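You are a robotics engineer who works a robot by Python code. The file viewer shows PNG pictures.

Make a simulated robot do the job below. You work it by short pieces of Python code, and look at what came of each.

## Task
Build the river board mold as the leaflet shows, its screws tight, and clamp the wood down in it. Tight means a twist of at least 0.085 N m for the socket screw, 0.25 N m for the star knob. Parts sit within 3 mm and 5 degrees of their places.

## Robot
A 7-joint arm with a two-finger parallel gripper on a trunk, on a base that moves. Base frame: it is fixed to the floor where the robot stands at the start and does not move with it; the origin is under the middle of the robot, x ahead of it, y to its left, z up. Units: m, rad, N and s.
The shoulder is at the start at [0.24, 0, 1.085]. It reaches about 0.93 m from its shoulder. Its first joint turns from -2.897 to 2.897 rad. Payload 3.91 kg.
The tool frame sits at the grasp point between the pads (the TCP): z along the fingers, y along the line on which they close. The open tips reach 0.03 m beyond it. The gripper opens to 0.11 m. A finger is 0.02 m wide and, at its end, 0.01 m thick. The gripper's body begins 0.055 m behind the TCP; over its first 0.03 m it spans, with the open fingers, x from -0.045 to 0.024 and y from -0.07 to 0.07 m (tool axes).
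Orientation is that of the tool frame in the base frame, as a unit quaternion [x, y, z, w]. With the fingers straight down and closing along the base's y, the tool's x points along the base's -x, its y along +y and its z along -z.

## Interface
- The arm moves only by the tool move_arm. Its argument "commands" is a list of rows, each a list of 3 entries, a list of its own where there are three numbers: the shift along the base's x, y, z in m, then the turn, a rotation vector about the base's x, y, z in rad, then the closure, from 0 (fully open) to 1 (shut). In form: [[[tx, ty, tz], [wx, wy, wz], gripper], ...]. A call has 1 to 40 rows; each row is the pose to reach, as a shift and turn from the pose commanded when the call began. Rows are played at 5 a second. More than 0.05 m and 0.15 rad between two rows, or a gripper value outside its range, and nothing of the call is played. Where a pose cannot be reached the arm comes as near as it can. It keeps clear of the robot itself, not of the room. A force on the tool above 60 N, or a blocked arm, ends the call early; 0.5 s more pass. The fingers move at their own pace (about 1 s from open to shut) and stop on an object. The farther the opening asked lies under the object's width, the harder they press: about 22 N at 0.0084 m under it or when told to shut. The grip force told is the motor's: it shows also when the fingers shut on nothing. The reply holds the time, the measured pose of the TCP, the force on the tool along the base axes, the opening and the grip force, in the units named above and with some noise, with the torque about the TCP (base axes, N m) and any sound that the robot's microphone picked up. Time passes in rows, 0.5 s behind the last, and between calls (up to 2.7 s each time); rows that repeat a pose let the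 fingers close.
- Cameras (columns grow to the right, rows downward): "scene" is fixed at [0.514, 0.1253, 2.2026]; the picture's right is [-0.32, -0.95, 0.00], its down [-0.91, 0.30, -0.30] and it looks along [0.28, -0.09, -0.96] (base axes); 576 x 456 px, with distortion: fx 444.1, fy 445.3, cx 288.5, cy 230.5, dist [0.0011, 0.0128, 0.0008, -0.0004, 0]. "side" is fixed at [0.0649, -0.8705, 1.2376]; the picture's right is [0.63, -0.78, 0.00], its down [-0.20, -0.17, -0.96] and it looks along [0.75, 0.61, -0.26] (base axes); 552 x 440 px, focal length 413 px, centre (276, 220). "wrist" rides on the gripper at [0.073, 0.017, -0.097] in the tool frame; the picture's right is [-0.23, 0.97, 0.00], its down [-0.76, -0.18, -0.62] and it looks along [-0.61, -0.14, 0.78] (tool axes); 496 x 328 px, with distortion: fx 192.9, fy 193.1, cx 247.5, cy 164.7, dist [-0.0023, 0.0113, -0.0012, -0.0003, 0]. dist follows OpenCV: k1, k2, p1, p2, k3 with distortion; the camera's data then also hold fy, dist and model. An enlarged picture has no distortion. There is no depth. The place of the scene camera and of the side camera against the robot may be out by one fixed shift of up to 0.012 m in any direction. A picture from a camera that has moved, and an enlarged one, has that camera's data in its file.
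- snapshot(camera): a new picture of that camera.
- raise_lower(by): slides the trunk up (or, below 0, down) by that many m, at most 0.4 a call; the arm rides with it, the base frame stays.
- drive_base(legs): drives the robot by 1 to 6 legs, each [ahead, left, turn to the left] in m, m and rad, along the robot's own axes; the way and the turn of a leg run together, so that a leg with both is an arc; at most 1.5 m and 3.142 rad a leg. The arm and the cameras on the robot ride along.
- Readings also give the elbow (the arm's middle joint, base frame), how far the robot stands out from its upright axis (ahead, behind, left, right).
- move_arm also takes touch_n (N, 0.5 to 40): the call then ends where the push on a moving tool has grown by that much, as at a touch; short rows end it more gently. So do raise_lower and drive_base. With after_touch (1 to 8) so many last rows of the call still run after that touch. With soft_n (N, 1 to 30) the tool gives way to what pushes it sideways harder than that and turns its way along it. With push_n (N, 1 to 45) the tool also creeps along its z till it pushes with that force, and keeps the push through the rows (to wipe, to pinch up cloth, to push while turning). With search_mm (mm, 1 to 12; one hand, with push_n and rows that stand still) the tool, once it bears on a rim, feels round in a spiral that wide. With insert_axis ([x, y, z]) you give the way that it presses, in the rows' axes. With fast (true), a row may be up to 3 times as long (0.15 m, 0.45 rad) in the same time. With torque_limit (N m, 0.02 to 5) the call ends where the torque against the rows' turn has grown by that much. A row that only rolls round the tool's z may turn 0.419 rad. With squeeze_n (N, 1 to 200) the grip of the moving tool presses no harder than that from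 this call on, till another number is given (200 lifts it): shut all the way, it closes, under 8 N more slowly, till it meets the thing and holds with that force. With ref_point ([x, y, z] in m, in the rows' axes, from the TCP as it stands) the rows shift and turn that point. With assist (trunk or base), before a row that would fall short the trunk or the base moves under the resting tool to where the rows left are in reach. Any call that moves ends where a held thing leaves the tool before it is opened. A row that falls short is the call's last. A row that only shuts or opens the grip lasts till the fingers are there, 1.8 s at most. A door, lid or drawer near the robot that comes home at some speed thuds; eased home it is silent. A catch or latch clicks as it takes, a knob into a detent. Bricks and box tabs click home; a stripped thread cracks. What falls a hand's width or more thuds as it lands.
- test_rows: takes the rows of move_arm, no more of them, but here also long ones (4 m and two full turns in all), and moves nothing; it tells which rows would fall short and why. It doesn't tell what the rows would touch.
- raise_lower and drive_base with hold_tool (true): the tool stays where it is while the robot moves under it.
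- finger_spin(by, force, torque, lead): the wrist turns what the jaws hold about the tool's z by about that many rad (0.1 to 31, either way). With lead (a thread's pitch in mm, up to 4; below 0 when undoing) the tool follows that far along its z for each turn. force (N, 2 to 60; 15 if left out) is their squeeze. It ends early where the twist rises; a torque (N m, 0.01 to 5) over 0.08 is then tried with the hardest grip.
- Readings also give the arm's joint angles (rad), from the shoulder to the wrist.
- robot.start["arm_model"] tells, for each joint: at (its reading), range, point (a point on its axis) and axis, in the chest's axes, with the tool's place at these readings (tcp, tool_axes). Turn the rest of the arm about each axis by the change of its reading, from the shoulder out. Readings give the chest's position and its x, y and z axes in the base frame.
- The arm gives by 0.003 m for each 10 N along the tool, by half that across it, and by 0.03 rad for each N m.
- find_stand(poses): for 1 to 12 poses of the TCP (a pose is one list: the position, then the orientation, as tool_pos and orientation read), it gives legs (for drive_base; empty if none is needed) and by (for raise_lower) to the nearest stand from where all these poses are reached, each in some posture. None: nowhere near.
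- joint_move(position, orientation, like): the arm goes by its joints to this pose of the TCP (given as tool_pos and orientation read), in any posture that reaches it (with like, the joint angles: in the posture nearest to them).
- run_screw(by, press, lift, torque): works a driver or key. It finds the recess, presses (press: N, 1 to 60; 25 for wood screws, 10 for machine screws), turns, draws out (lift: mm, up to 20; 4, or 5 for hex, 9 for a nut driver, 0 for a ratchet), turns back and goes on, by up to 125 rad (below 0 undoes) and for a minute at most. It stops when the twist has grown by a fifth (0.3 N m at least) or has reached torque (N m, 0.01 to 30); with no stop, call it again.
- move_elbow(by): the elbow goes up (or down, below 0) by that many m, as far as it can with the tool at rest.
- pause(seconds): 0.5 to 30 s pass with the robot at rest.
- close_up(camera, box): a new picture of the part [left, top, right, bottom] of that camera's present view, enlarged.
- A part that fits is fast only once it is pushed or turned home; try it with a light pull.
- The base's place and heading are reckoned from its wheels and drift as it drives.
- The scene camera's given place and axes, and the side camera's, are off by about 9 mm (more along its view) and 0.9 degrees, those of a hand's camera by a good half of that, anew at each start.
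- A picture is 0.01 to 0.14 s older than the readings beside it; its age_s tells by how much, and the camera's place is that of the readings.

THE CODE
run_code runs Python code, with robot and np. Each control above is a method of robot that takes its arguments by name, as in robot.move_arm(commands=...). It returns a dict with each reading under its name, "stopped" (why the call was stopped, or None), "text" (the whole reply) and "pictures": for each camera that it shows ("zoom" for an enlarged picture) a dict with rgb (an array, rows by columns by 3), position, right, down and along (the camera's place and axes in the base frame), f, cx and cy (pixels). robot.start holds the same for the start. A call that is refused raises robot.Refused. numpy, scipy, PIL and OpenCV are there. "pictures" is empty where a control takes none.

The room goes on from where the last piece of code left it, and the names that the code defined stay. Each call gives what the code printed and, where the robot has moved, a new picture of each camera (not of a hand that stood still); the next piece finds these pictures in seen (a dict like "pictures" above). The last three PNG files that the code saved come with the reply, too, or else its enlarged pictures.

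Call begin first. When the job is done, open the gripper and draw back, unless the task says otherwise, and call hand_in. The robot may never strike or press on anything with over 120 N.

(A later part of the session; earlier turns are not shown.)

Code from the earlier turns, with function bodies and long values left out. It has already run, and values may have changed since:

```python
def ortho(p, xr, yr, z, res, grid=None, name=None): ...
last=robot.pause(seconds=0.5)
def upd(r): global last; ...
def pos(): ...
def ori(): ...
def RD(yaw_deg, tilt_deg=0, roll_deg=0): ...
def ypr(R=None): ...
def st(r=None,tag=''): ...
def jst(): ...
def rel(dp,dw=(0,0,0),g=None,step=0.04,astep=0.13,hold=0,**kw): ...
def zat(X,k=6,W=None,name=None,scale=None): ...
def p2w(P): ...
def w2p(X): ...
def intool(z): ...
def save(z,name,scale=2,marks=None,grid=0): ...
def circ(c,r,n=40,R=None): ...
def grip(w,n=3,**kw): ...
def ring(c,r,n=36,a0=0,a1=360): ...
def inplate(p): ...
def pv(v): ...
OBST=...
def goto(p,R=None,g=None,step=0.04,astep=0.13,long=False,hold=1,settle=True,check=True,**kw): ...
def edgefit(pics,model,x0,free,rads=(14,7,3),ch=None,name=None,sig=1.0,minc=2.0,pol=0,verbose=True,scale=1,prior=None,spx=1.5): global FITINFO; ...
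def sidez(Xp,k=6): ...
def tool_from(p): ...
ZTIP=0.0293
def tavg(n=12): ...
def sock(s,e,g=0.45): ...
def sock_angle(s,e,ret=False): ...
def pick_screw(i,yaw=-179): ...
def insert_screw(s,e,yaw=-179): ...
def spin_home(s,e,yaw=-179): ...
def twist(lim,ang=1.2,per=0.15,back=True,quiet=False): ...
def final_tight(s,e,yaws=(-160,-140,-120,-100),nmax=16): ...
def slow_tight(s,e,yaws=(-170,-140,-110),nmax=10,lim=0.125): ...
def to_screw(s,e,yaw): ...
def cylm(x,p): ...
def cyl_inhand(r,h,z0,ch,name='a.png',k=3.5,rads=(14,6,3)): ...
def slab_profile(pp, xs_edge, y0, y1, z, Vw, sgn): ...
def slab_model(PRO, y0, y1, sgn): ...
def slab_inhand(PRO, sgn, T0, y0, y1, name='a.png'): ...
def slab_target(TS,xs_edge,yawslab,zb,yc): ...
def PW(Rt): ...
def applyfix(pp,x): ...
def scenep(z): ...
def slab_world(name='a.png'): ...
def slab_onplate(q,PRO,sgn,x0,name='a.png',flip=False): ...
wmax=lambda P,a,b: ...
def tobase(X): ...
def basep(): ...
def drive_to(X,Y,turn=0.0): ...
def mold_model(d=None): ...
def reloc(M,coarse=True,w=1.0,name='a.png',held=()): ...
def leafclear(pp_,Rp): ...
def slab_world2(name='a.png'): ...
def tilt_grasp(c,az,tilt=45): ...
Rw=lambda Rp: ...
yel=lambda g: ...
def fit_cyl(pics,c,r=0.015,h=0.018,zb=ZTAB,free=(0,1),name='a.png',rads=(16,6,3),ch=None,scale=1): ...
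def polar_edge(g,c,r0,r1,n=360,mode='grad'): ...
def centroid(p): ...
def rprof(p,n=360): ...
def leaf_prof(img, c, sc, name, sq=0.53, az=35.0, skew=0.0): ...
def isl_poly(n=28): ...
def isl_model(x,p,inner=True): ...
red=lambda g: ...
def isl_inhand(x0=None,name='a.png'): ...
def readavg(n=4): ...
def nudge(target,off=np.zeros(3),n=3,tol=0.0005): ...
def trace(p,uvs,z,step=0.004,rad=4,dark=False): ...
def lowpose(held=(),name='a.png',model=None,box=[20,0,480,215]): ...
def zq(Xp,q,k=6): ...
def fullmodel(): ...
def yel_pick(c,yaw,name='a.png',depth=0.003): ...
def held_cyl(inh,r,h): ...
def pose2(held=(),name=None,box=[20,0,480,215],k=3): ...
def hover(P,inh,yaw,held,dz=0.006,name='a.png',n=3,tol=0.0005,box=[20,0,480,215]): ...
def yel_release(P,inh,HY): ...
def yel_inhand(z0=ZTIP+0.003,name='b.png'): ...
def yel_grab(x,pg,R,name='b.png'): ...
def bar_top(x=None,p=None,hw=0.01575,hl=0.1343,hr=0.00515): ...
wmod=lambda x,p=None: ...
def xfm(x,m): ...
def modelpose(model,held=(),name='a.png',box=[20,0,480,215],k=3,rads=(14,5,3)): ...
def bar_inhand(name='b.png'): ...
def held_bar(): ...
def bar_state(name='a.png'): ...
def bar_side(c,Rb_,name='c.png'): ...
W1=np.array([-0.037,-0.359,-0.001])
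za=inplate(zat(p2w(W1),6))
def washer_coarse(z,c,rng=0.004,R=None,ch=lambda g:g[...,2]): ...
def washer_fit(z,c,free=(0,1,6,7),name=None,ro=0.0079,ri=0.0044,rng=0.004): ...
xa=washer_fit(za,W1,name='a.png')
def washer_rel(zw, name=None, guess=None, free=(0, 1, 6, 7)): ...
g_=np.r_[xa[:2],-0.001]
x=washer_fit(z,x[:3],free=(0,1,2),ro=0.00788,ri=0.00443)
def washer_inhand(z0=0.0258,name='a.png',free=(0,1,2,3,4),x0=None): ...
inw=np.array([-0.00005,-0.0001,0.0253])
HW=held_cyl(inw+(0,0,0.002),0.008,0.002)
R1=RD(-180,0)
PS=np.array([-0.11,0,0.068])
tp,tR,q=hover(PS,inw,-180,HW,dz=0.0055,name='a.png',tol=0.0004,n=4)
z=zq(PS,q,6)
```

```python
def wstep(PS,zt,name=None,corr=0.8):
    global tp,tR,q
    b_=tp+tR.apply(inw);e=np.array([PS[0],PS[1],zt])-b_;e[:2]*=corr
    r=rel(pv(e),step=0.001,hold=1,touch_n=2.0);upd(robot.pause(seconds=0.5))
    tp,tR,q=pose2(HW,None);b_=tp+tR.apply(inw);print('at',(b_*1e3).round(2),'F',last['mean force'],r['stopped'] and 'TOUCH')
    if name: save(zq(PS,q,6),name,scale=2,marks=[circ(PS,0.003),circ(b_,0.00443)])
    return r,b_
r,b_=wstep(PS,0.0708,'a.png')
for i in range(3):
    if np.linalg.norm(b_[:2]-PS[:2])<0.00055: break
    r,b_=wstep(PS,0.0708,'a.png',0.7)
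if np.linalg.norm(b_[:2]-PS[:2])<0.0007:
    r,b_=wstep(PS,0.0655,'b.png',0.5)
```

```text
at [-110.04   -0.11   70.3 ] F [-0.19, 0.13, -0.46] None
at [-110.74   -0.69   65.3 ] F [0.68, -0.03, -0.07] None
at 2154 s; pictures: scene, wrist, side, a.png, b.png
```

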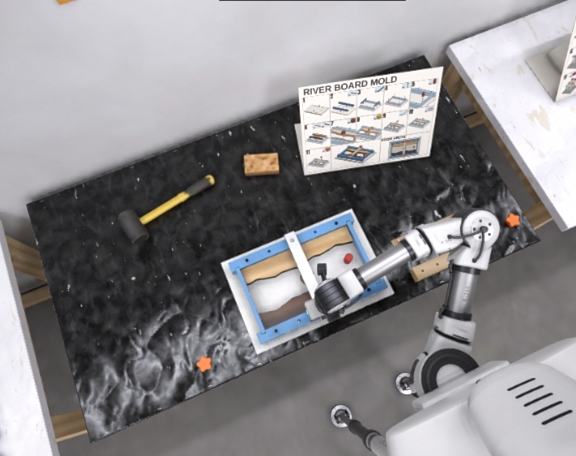

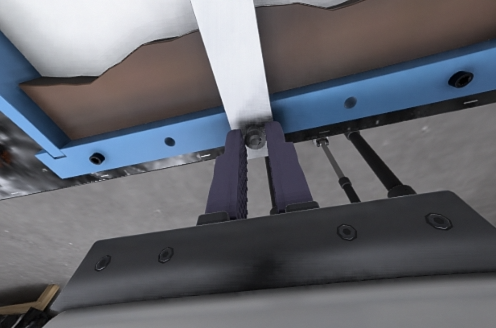

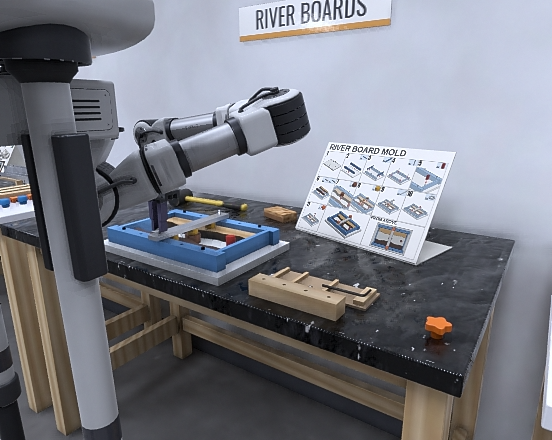

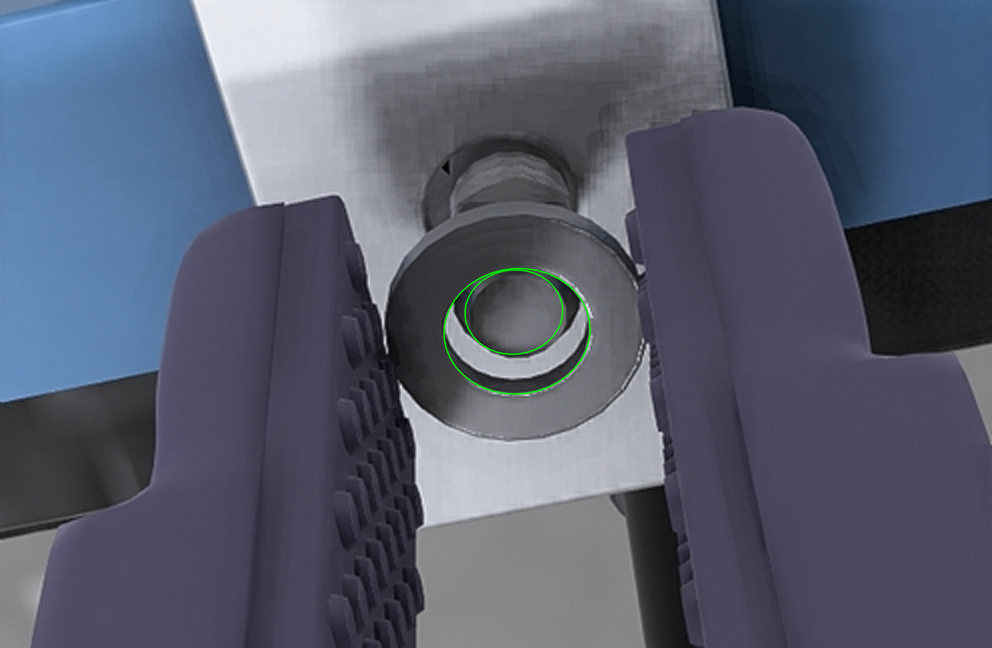

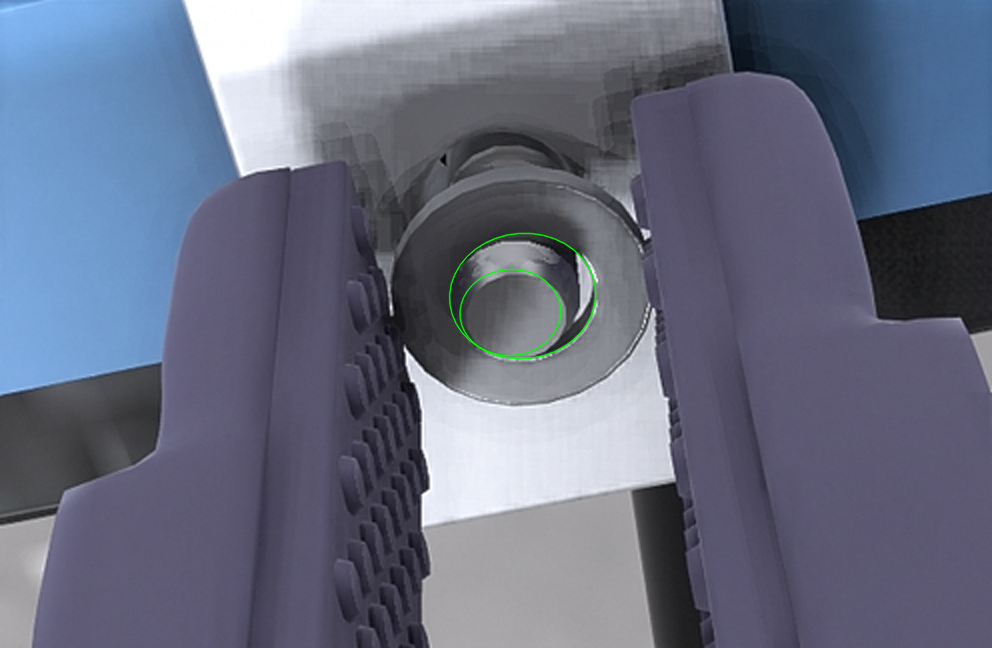

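```python
r,b_=wstep(PS,0.0595,None,0.6)
grip(0.026,4);st()
rel((0,0,0.035),step=0.01,hold=1);upd(robot.pause(seconds=0.5))
tp,tR,q=pose2();z=zq(PS-(0,0,0.01),q,6)
save(z,'a.png',scale=2.5,marks=[circ(PS,0.003),circ((PS[0],PS[1],0.0556),0.0079)])
save(sidez(PS,6),'c.png',scale=2.5)
```

```text
at [-110.47   -0.66   59.83] F [0.37, -0.04, -0.24] None
 t 2156.9 pos [0.6465, -0.033, 0.9653] ypr [-176.45   -0.      0.  ] F [0.11, 0.02, -0.21] T [-0.02, 0.0, -0.01] open 0.0258 gf 0.1 | stop: None
at 2159 s; pictures: scene, wrist, side, a.png, c.png
```

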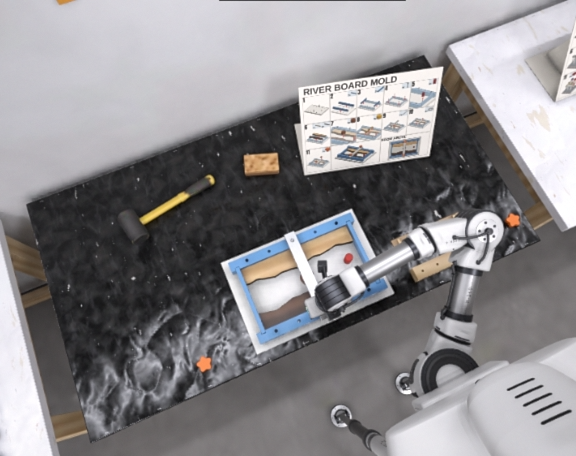

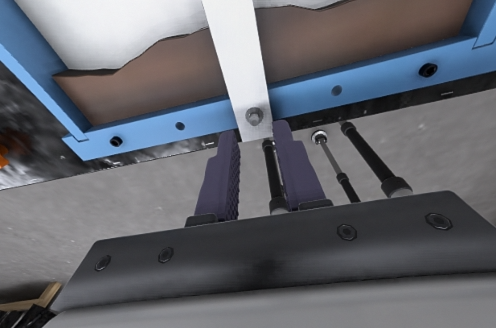

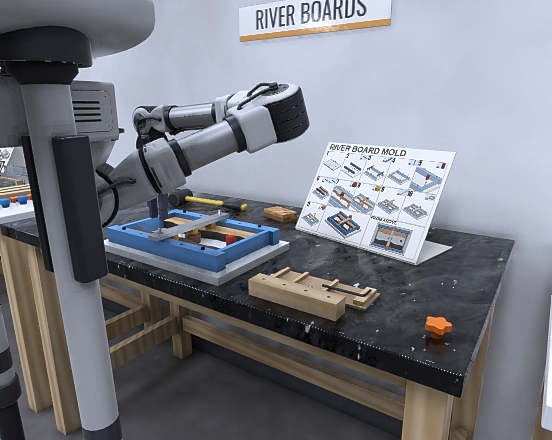

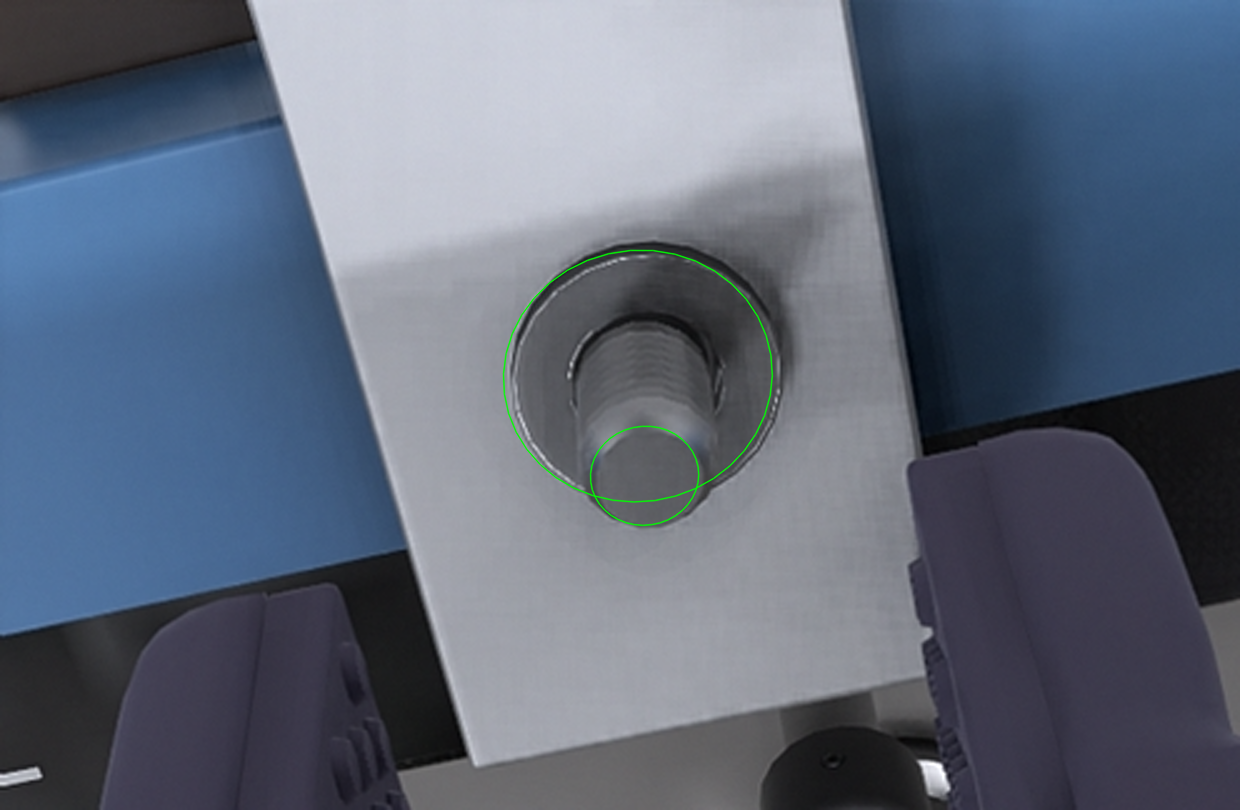

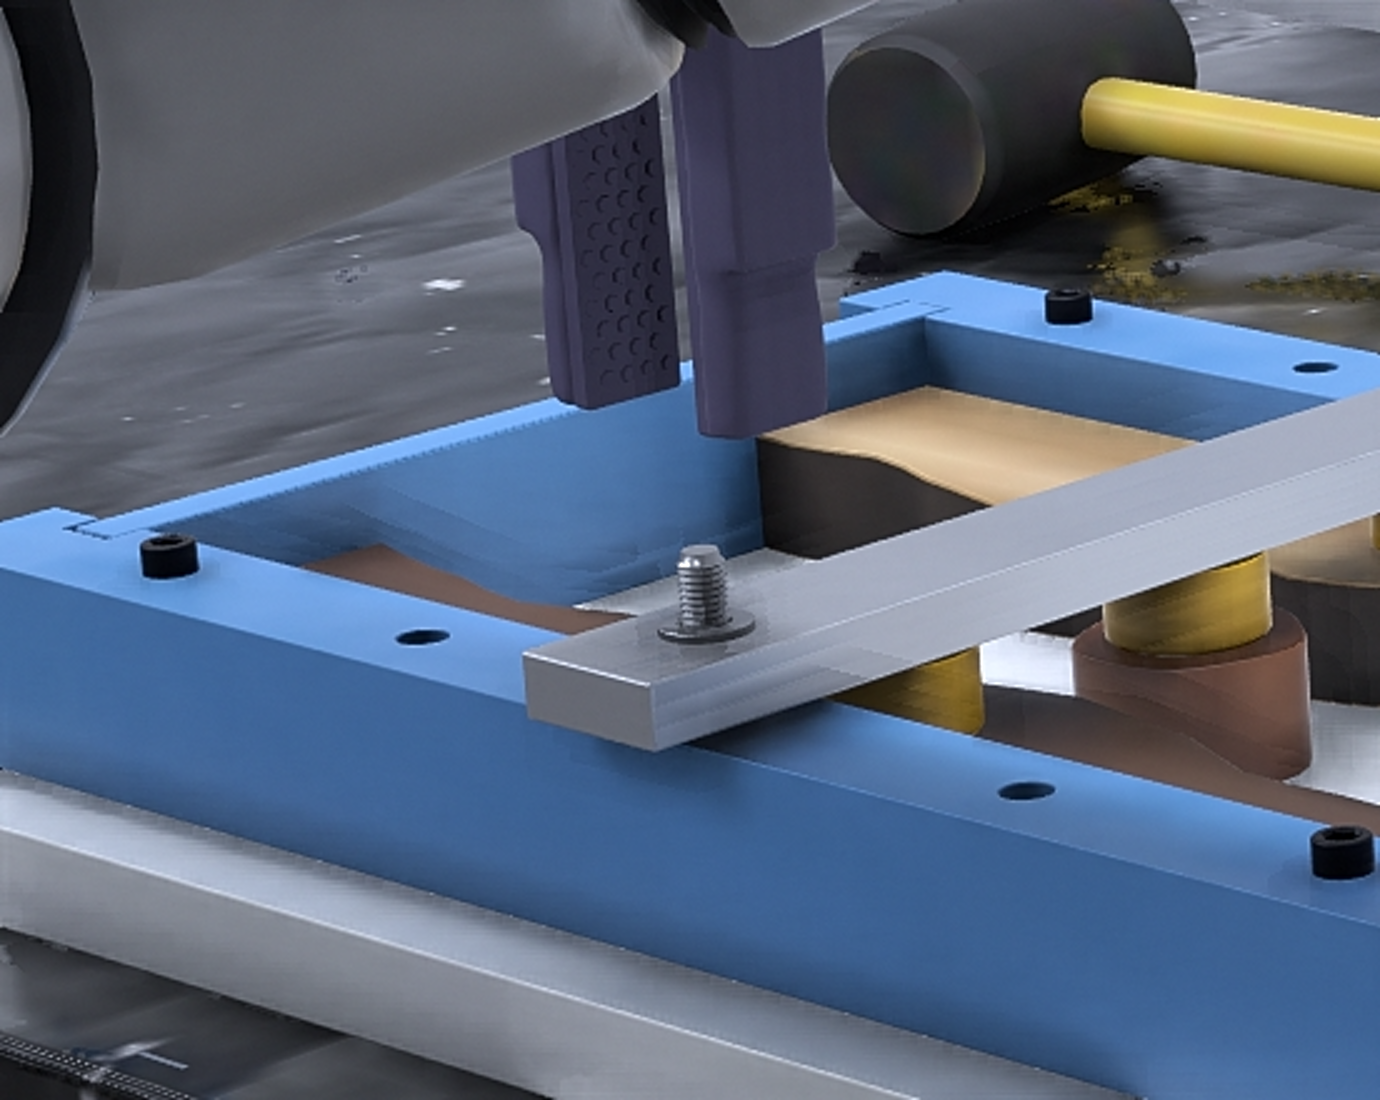

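```python
OBST.append(((-0.119,-0.009,0.053),(-0.101,0.009,0.056)))
R9=RD(-90,0);W2=np.array([-0.054,-0.397,-0.0132])
goto(p2w((-0.10,-0.02,0.16)),Rw(R1),g=1-0.024/0.11)
goto(p2w((-0.05,-0.36,0.15)),Rw(R9))
goto(p2w(W2+(0,0,ZTIP+0.025)),Rw(R9),step=0.02);jst()
def washer_rel2(guess,name=None):
    z=inplate(zat(p2w(guess),6));tp,tR=tool_from(z);x=washer_fit(z,guess,free=(0,1,2),ro=0.00786,ri=0.00445,name=name)
    print('   washer - tcp',((x[:3]-tp)*1e3).round(2),ypr(tR).round(2));return x,tp,tR
x,tp,tR=washer_rel2(W2)
rel(pv(np.r_[x[:2],W2[2]]+(0,0,ZTIP+0.004)-tp),step=0.006,hold=1,touch_n=3);upd(robot.pause(seconds=0.5));st()
x,tp,tR=washer_rel2(np.r_[x[:2],W2[2]],'a.png')
```

```text
q [1.737, 1.604, -1.506, 2.147, -1.508, 1.6, -1.145] elbow [0.3961, -0.5641, 1.1137] base [0.149, -0.2264, 0.085] trunk [-0.611, 0.071]
fit n 40 inl 39 med 0.36 t mm [ -54.38 -397.38  -13.35] rot deg [0. 0. 0.] extra [7.86 4.45] sd [0.08 0.44 0.89]
   washer - tcp [ -1.01  -0.67 -54.2 ] [-89.68  -0.09   0.44]
 t 2168.3 pos [0.7287, -0.4233, 0.9024] ypr [-85.79  -0.07   0.41] F [0.3, 0.14, -0.16] T [0.0, -0.02, -0.01] open 0.0242 gf 0.1 | stop: None 
fit n 40 inl 39 med 0.38 t mm [ -52.71 -397.34  -13.61] rot deg [0. 0. 0.] extra [7.86 4.45] sd [0.07 0.41 0.73]
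   washer - tcp [ -0.07  -0.06 -34.63] [-89.74  -0.2    0.41]
at 2168 s; pictures: scene, wrist, side, a.png
```

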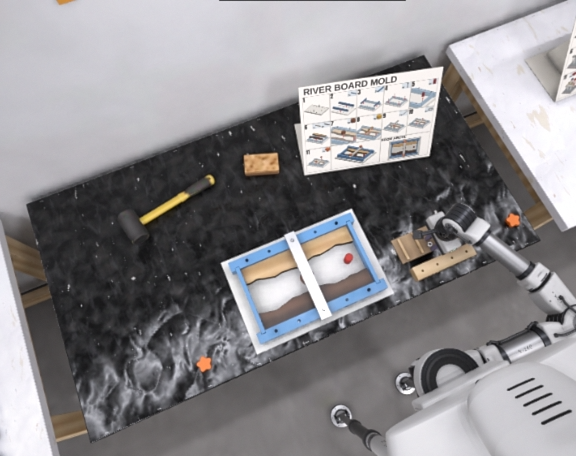

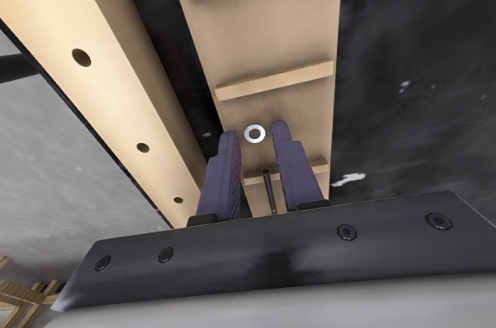

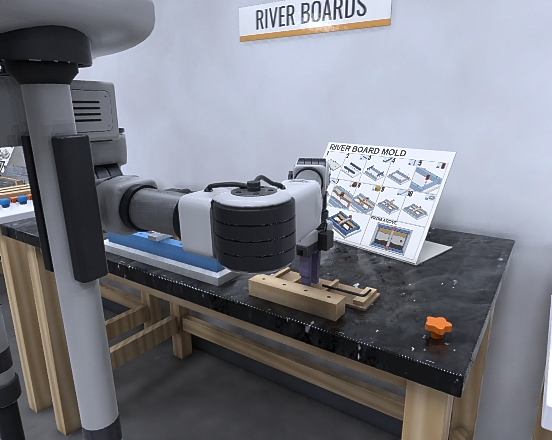

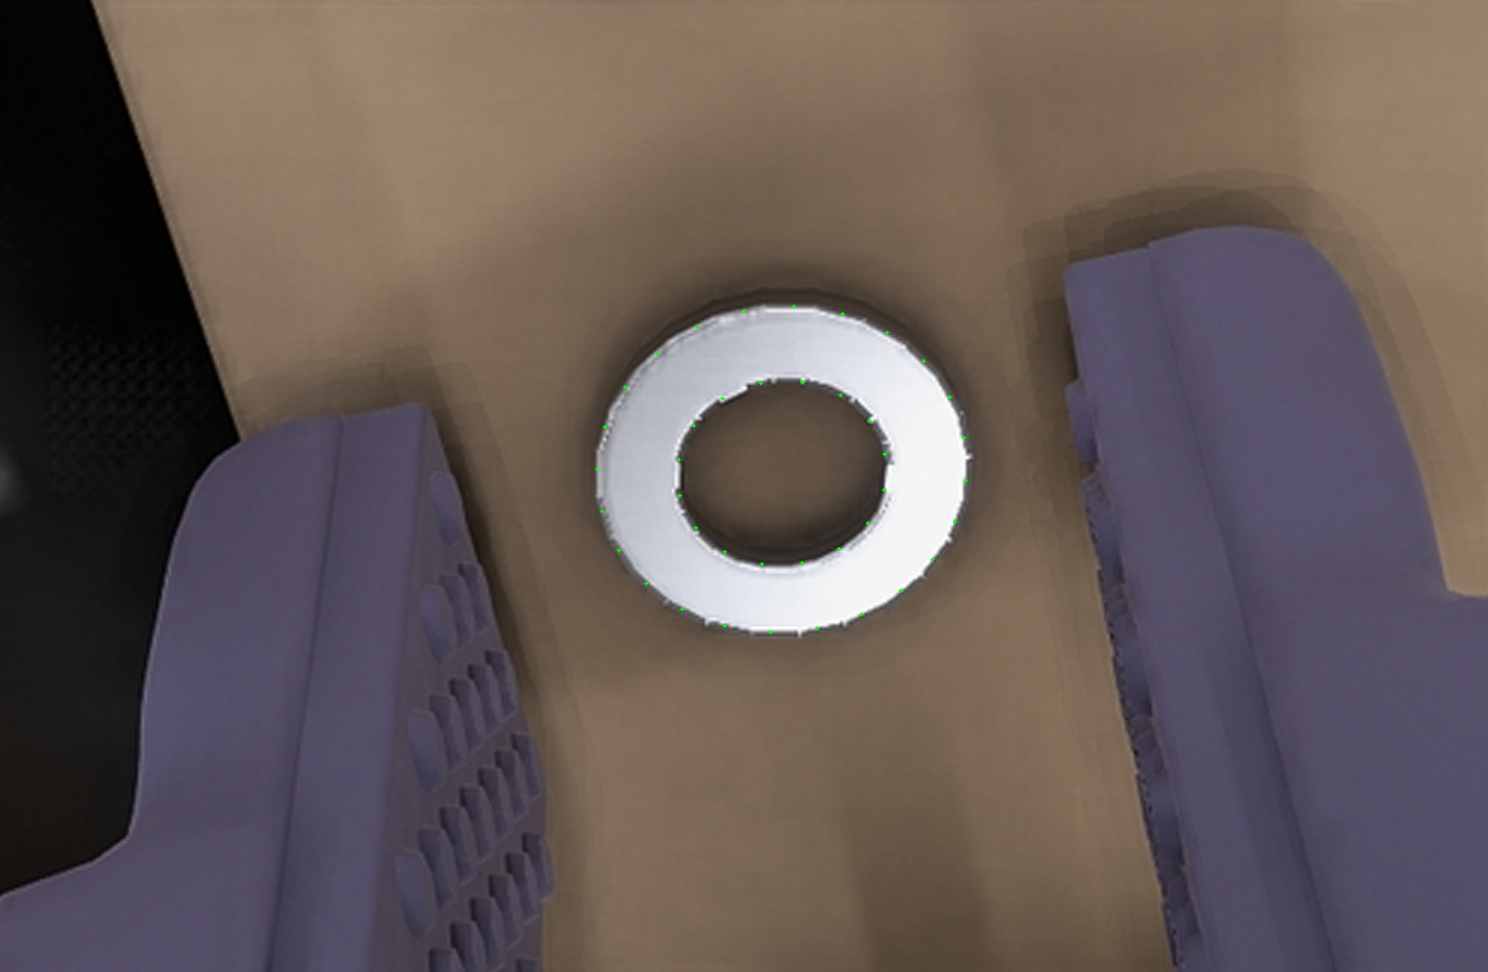

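```python
r=rel((0,0,-0.010),step=0.001,touch_n=2.5);upd(robot.pause(seconds=0.7));st();print(r['stopped'])
for i in range(6):
    if last['mean force'][2]>0.9: break
    rel((0,0,-0.0003),hold=1);upd(robot.pause(seconds=1.0));st()
x,tp,tR=washer_rel2(np.r_[x[:2],W2[2]],None)
grip(0.0195,3);st()
grip(0.0,7,squeeze_n=7.5);st()
save(zat(pos()+ori().apply((0,0,0.027)),6),'a.png',scale=2.5)
```

```text
t 2171.1 pos [0.7292, -0.4234, 0.8948] ypr [-85.79  -0.07   0.41] F [0.17, -0.13, 0.28] T [-0.02, -0.07, -0.03] open 0.0242 gf 0.0 | stop: None 
stopped in row 8: the force on the tool changed by as much as was asked; the commanded pose now lies on the row's line, as far along as the tool got
 t 2172.5 pos [0.7292, -0.4234, 0.8948] ypr [-85.79  -0.07   0.41] F [0.24, 0.08, -0.01] T [0.0, 0.02, -0.01] open 0.0242 gf 0.0 | stop: None 
 t 2174.0 pos [0.7292, -0.4234, 0.8948] ypr [-85.79  -0.07   0.41] F [0.08, 0.06, 0.12] T [0.02, -0.02, -0.01] open 0.0242 gf 0.0 | stop: None 
 t 2175.5 pos [0.728, -0.4238, 0.8966] ypr [-85.79  -0.07   0.41] F [-0.02, 0.14, -0.14] T [-0.01, 0.02, 0.02] open 0.0242 gf 0.1 | stop: None 
 t 2177.0 pos [0.728, -0.4237, 0.8965] ypr [-85.79  -0.15   0.33] F [-0.08, -0.03, 2.7] T [0.0, 0.08, -0.01] open 0.0242 gf 0.1 | stop: None 
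fit n 40 inl 40 med 0.44 t mm [ -53.77 -396.92  -13.33] rot deg [0. 0. 0.] extra [7.86 4.45] sd [0.07 0.42 0.7 ]
   washer - tcp [  0.58  -0.36 -28.23] [-89.76  -0.08   0.33]
 t 2178.5 pos [0.7282, -0.4239, 0.8964] ypr [-85.87  -0.08   0.08] F [-0.58, 0.05, 2.75] T [0.01, 0.04, -0.01] open 0.0244 gf 0.0 | stop: None 
 t 2180.9 pos [0.728, -0.4239, 0.8964] ypr [-85.87  -0.08   0.08] F [-0.04, 0.31, 2.77] T [0.01, 0.06, 0.01] open 0.0146 gf 6.4 | stop: None
at 2181 s; pictures: scene, wrist, side, a.png
```

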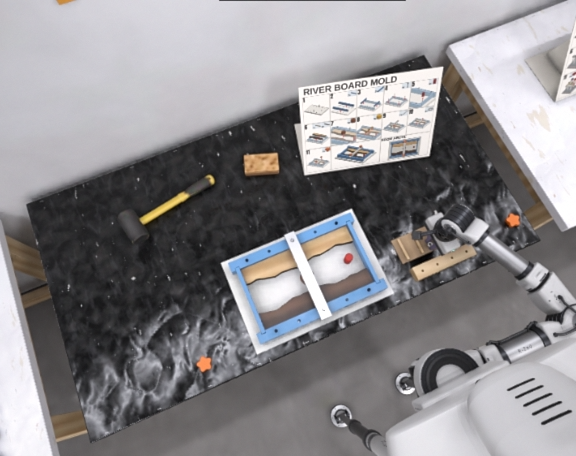

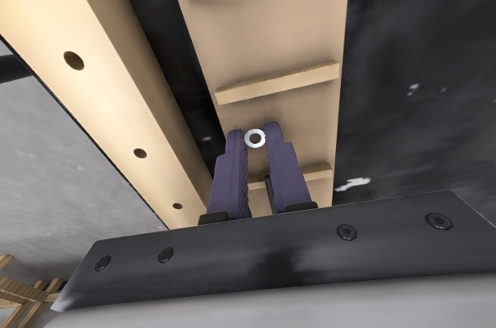

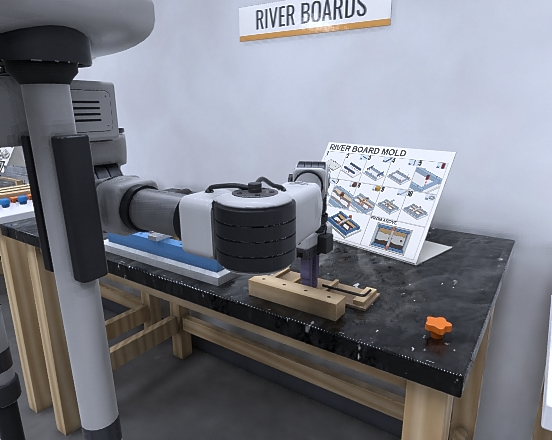

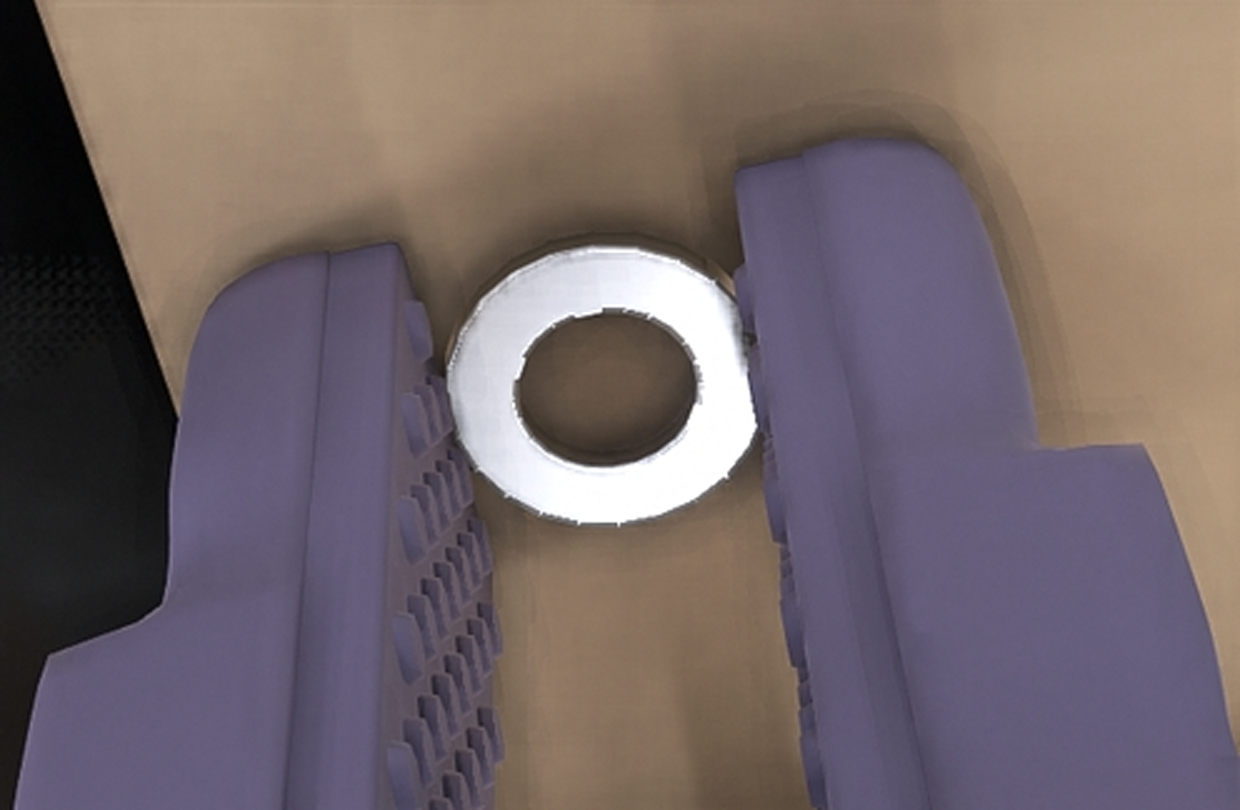

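```python
x0_=washer_inhand(z0=0.0279,name=None)
rel((0,0,0.005),step=0.001,hold=1);upd(robot.pause(seconds=1.5));st()
xi=washer_inhand(z0=0.0279)
upd(robot.pause(seconds=4));st();xi=washer_inhand(z0=0.0279)
```

```text
fit n 48 inl 44 med 0.48 t mm [-0.2  -0.21 28.01] rot deg [-0.89 -0.05  0.  ] extra [] sd [ 0.64  0.11  1.08 23.45 22.63]
 t 2183.7 pos [0.7278, -0.4249, 0.899] ypr [-85.87  -0.08   0.08] F [0.06, 0.11, 0.18] T [0.02, 0.02, -0.03] open 0.0146 gf 6.5 | stop: None 
fit n 47 inl 44 med 0.4 t mm [-0.16 -0.21 27.89] rot deg [-1.14  0.14  0.  ] extra [] sd [ 0.66  0.11  1.1  23.97 23.23]
 t 2187.7 pos [0.7278, -0.4249, 0.899] ypr [-85.87  -0.08   0.08] F [0.0, 0.03, -0.02] T [-0.02, -0.01, 0.01] open 0.0146 gf 7.1 | stop: None 
fit n 47 inl 43 med 0.4 t mm [-0.2  -0.21 27.96] rot deg [-1.11  0.24  0.  ] extra [] sd [ 0.66  0.12  1.12 24.16 23.04]
at 2188 s; pictures: scene, wrist, side, a.png
```

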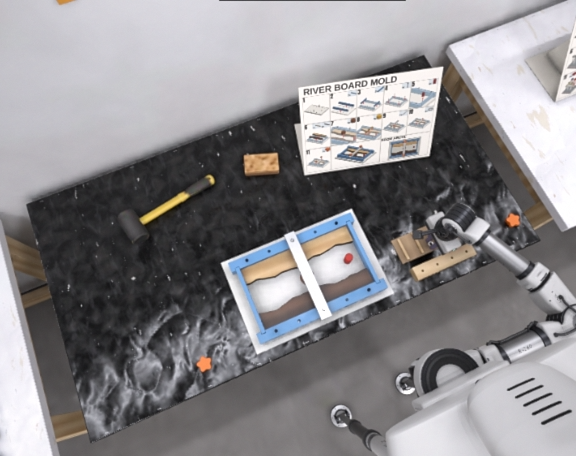

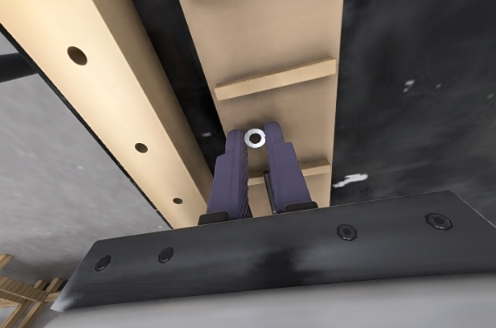

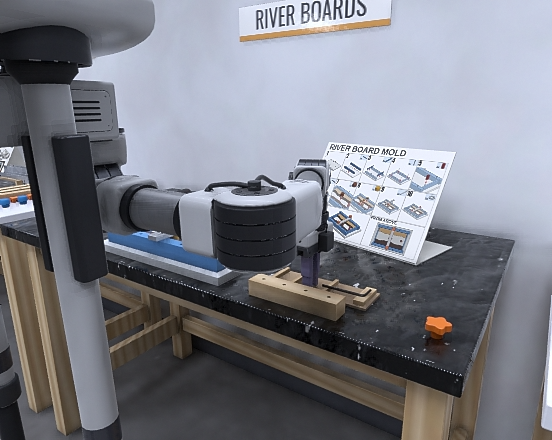

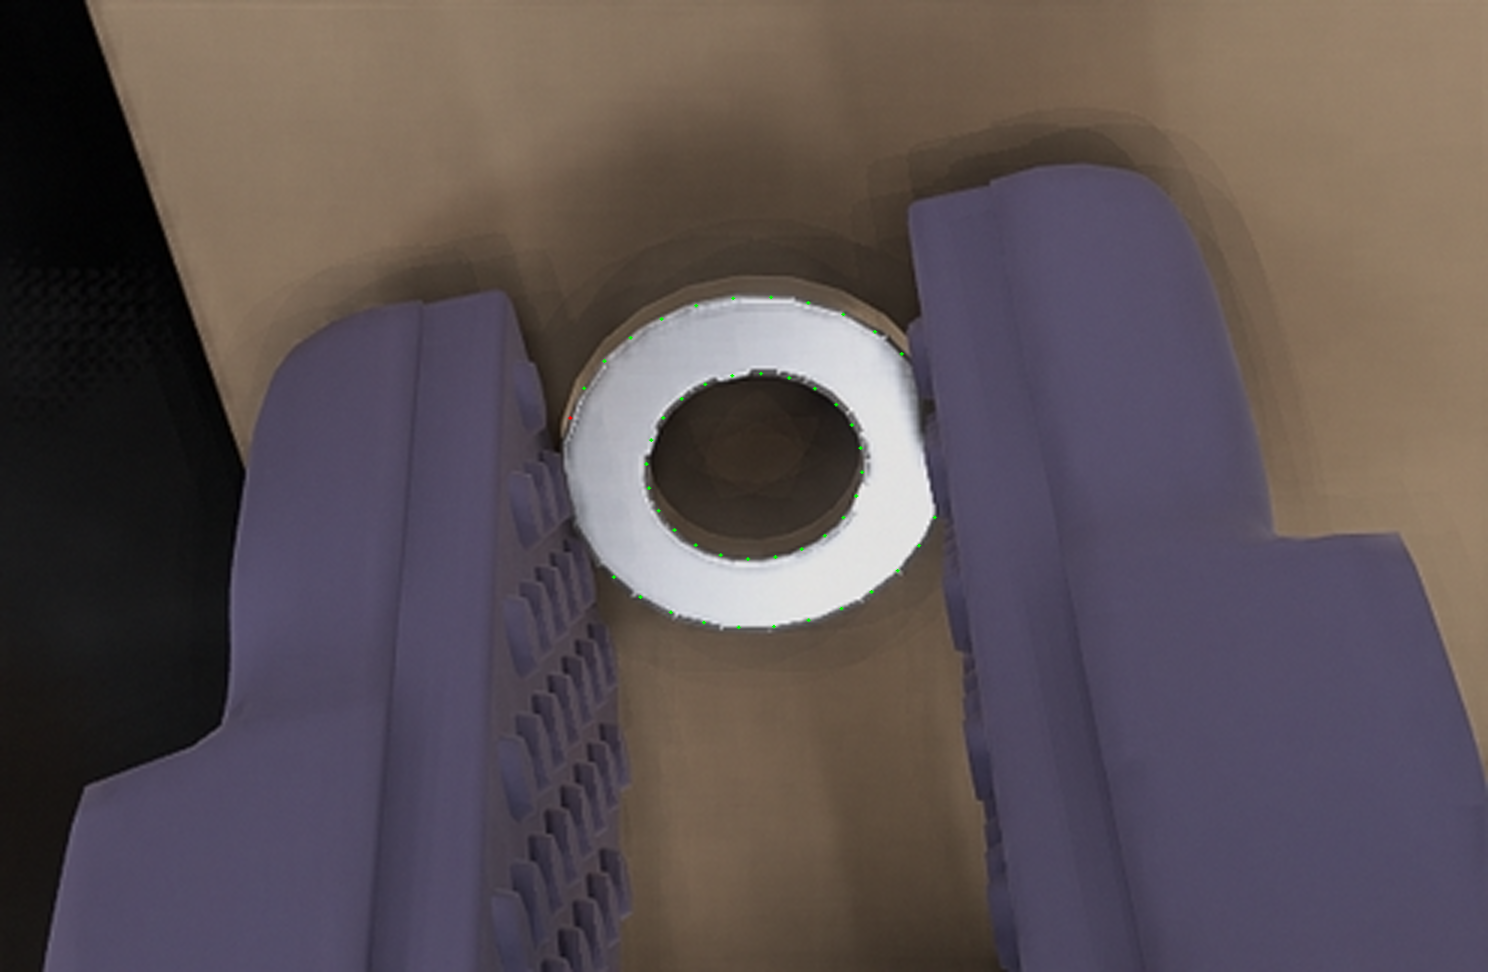

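```python
inw=np.array([-0.0002,-0.0002,0.0279])
rel((0,0,0.024),step=0.006,hold=1)
PRG=np.array([-0.037,-0.3612,-0.0012])   # washer top when lying on the ridge
goto(p2w(PRG+(0,0,0.012+0.0279)),Rw(RD(-135,0)),step=0.01,astep=0.1)
goto(p2w(PRG+(0,0,0.006+0.0279)),Rw(R1),step=0.01,astep=0.1);st()
xi=washer_inhand(z0=0.0279,name=None)
z=inplate(zat(p2w(PRG),4));tp,tR=tool_from(z);b_=tp+tR.apply(inw);print(b_)
ortho(z,(-0.06,-0.005),(-0.385,-0.335),-0.0028,0.00006,grid=0.005,name='a.png')
```

```text
t 2194.1 pos [0.7424, -0.3852, 0.9134] ypr [-175.99   -0.11    0.  ] F [-0.22, 0.18, -0.12] T [-0.01, -0.01, 0.01] open 0.0146 gf 6.4 | stop: None 
fit n 47 inl 46 med 0.44 t mm [-0.12 -0.15 27.69] rot deg [0.52 0.53 0.  ] extra [] sd [ 0.61  0.1   1.03 23.06 21.71]
[-0.0383 -0.3596  0.0043]
at 2194 s; pictures: scene, wrist, side, a.png
```

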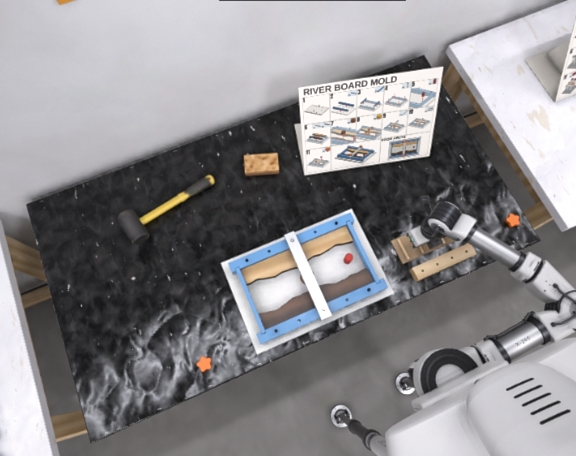

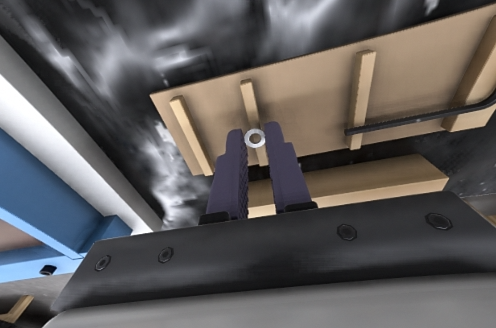

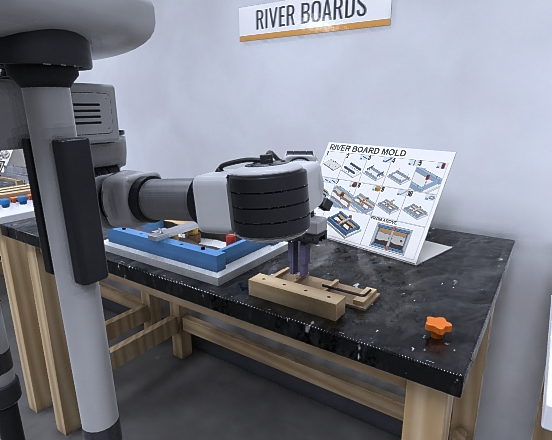

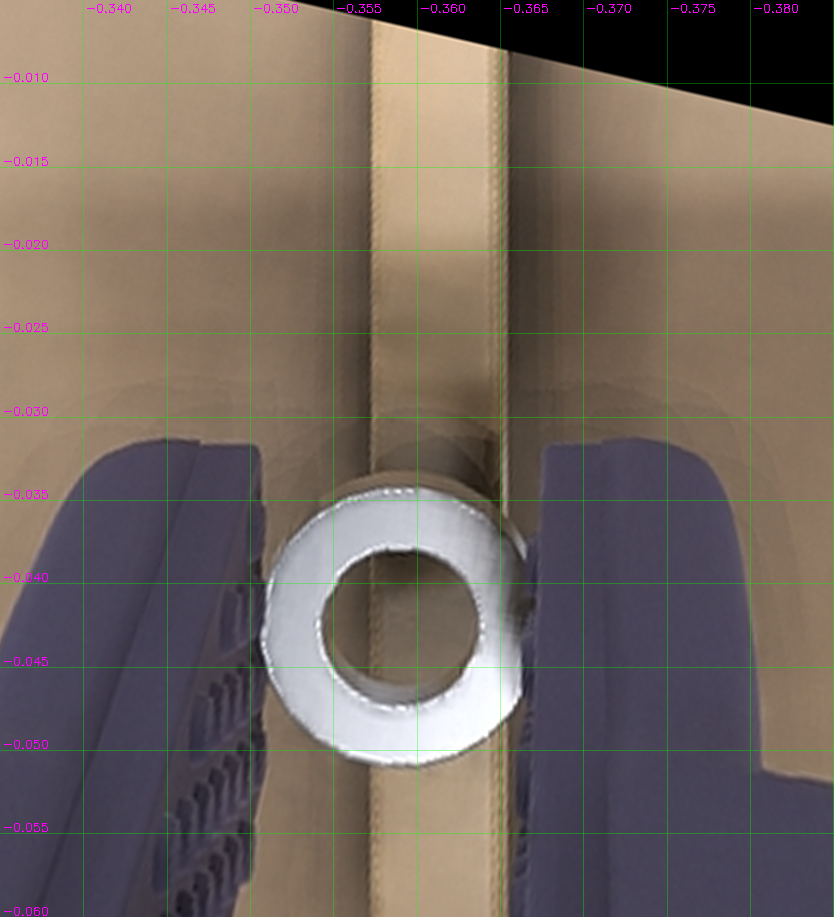

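```python
rel(pv((0,-0.0014,-0.003)),step=0.0015,hold=1,touch_n=2)
r=rel((0,0,-0.005),step=0.0007,touch_n=1.8);upd(robot.pause(seconds=0.5));st();print(r['stopped'])
xi=washer_inhand(z0=0.0279,name=None)
z=inplate(zat(p2w(PRG),4));tp,tR=tool_from(z);b_=tp+tR.apply(inw);print(b_)
ortho(z,(-0.06,-0.005),(-0.385,-0.335),-0.0028,0.00006,grid=0.005,name='a.png')
```

```text
t 2197.4 pos [0.7429, -0.3869, 0.9056] ypr [-175.99   -0.11    0.  ] F [0.6, -0.42, 0.07] T [0.01, 0.02, 0.01] open 0.0146 gf 6.1 | stop: None 
None
fit n 46 inl 46 med 0.27 t mm [-0.17 -0.13 27.81] rot deg [0.05 0.21 0.  ] extra [] sd [ 0.59  0.1   0.99 21.88 21.58]
[-0.0375 -0.3604 -0.0028]
at 2197 s; pictures: scene, wrist, side, a.png
```

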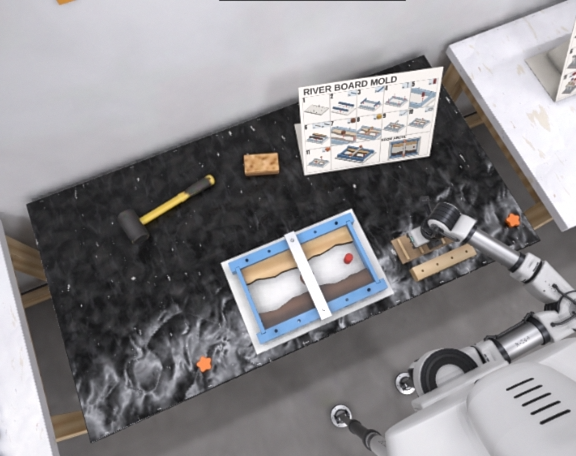

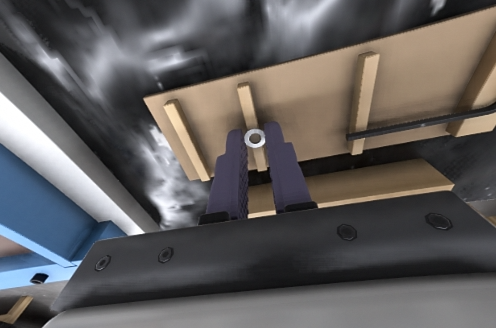

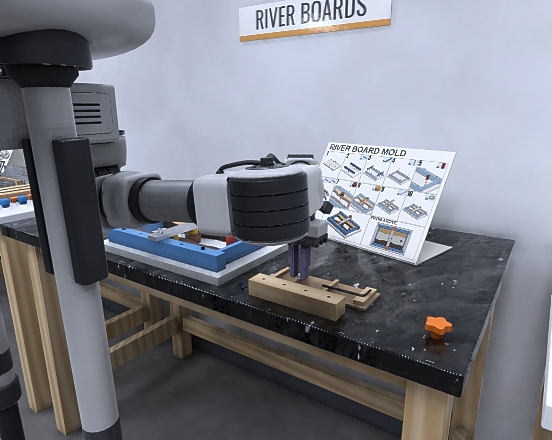

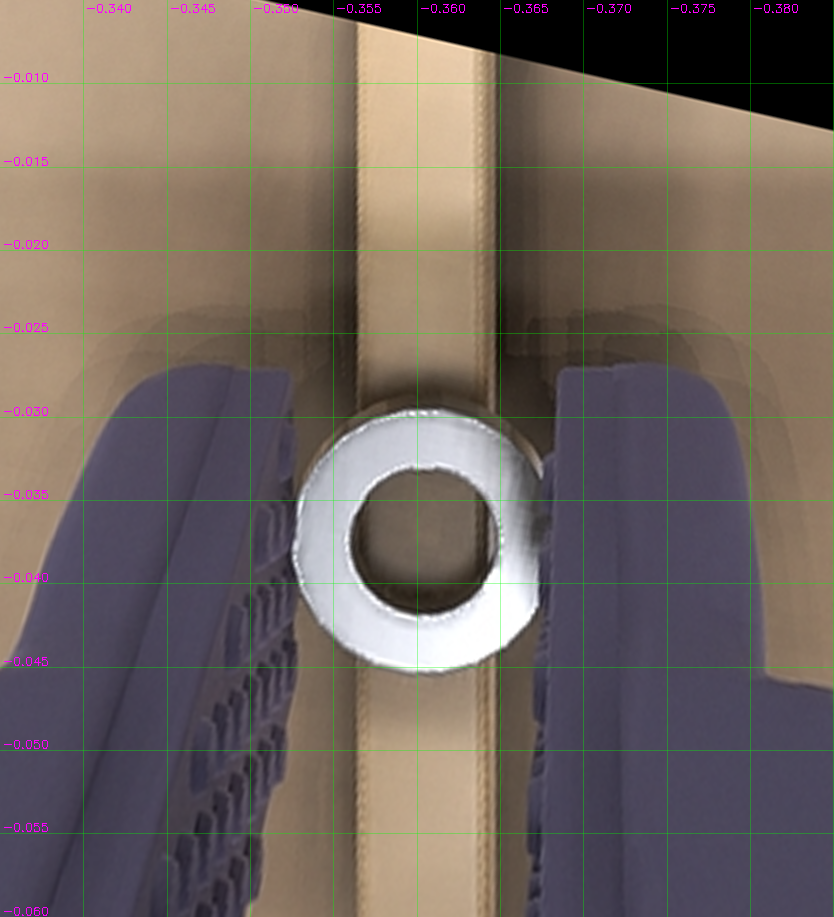

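```python
r=rel((0,0,-0.003),step=0.0005,touch_n=1.8);upd(robot.pause(seconds=0.5));st();print(r['stopped'])
xi=washer_inhand(z0=0.0279,name=None)
if r['stopped']:
    rel((0,0,-0.0004),hold=1);upd(robot.pause(seconds=0.5));st()
    grip(0.023,4);st()
    x,tp,tR=washer_rel2(np.r_[b_[:2],-0.002],None)
    rel(pv((x[0]-tp[0],x[1]-tp[1],-0.003)),step=0.001,hold=1,touch_n=2);upd(robot.pause(seconds=0.5))
    x,tp,tR=washer_rel2(np.r_[x[:2],-0.002],'a.png')
```

```text
t 2199.2 pos [0.7423, -0.3877, 0.9055] ypr [-175.99   -0.11    0.  ] F [-0.08, -0.21, 0.02] T [-0.02, 0.0, -0.02] open 0.0146 gf 6.1 | stop: None 
stopped in row 4: the force on the tool changed by as much as was asked; the commanded pose now lies on the row's line, as far along as the tool got
fit n 46 inl 46 med 0.32 t mm [-0.25 -0.16 27.36] rot deg [ 0.31 -0.25  0.  ] extra [] sd [ 0.6   0.1   1.01 22.74 22.1 ]
 t 2200.1 pos [0.7423, -0.3877, 0.9055] ypr [-175.99   -0.11    0.  ] F [0.33, 0.01, -0.07] T [0.0, 0.04, 0.0] open 0.0146 gf 6.6 | stop: None 
 t 2201.5 pos [0.7423, -0.3877, 0.9052] ypr [-175.99   -0.11    0.  ] F [-0.28, -0.02, 0.16] T [0.02, -0.01, 0.01] open 0.0226 gf 0.1 | stop: None 
fit n 40 inl 40 med 0.24 t mm [ -37.34 -361.58   -2.98] rot deg [0. 0. 0.] extra [7.86 4.45] sd [0.37 0.07 0.61]
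   washer - tcp [ -0.07   0.19 -26.97] [-179.94   -0.15    0.01]
fit n 40 inl 40 med 0.23 t mm [ -39.33 -361.25   -3.43] rot deg [0. 0. 0.] extra [7.86 4.45] sd [0.36 0.07 0.58]
   washer - tcp [ -0.23   0.27 -24.07] [-179.97   -0.18    0.07]
at 2203 s; pictures: scene, wrist, side, a.png
```

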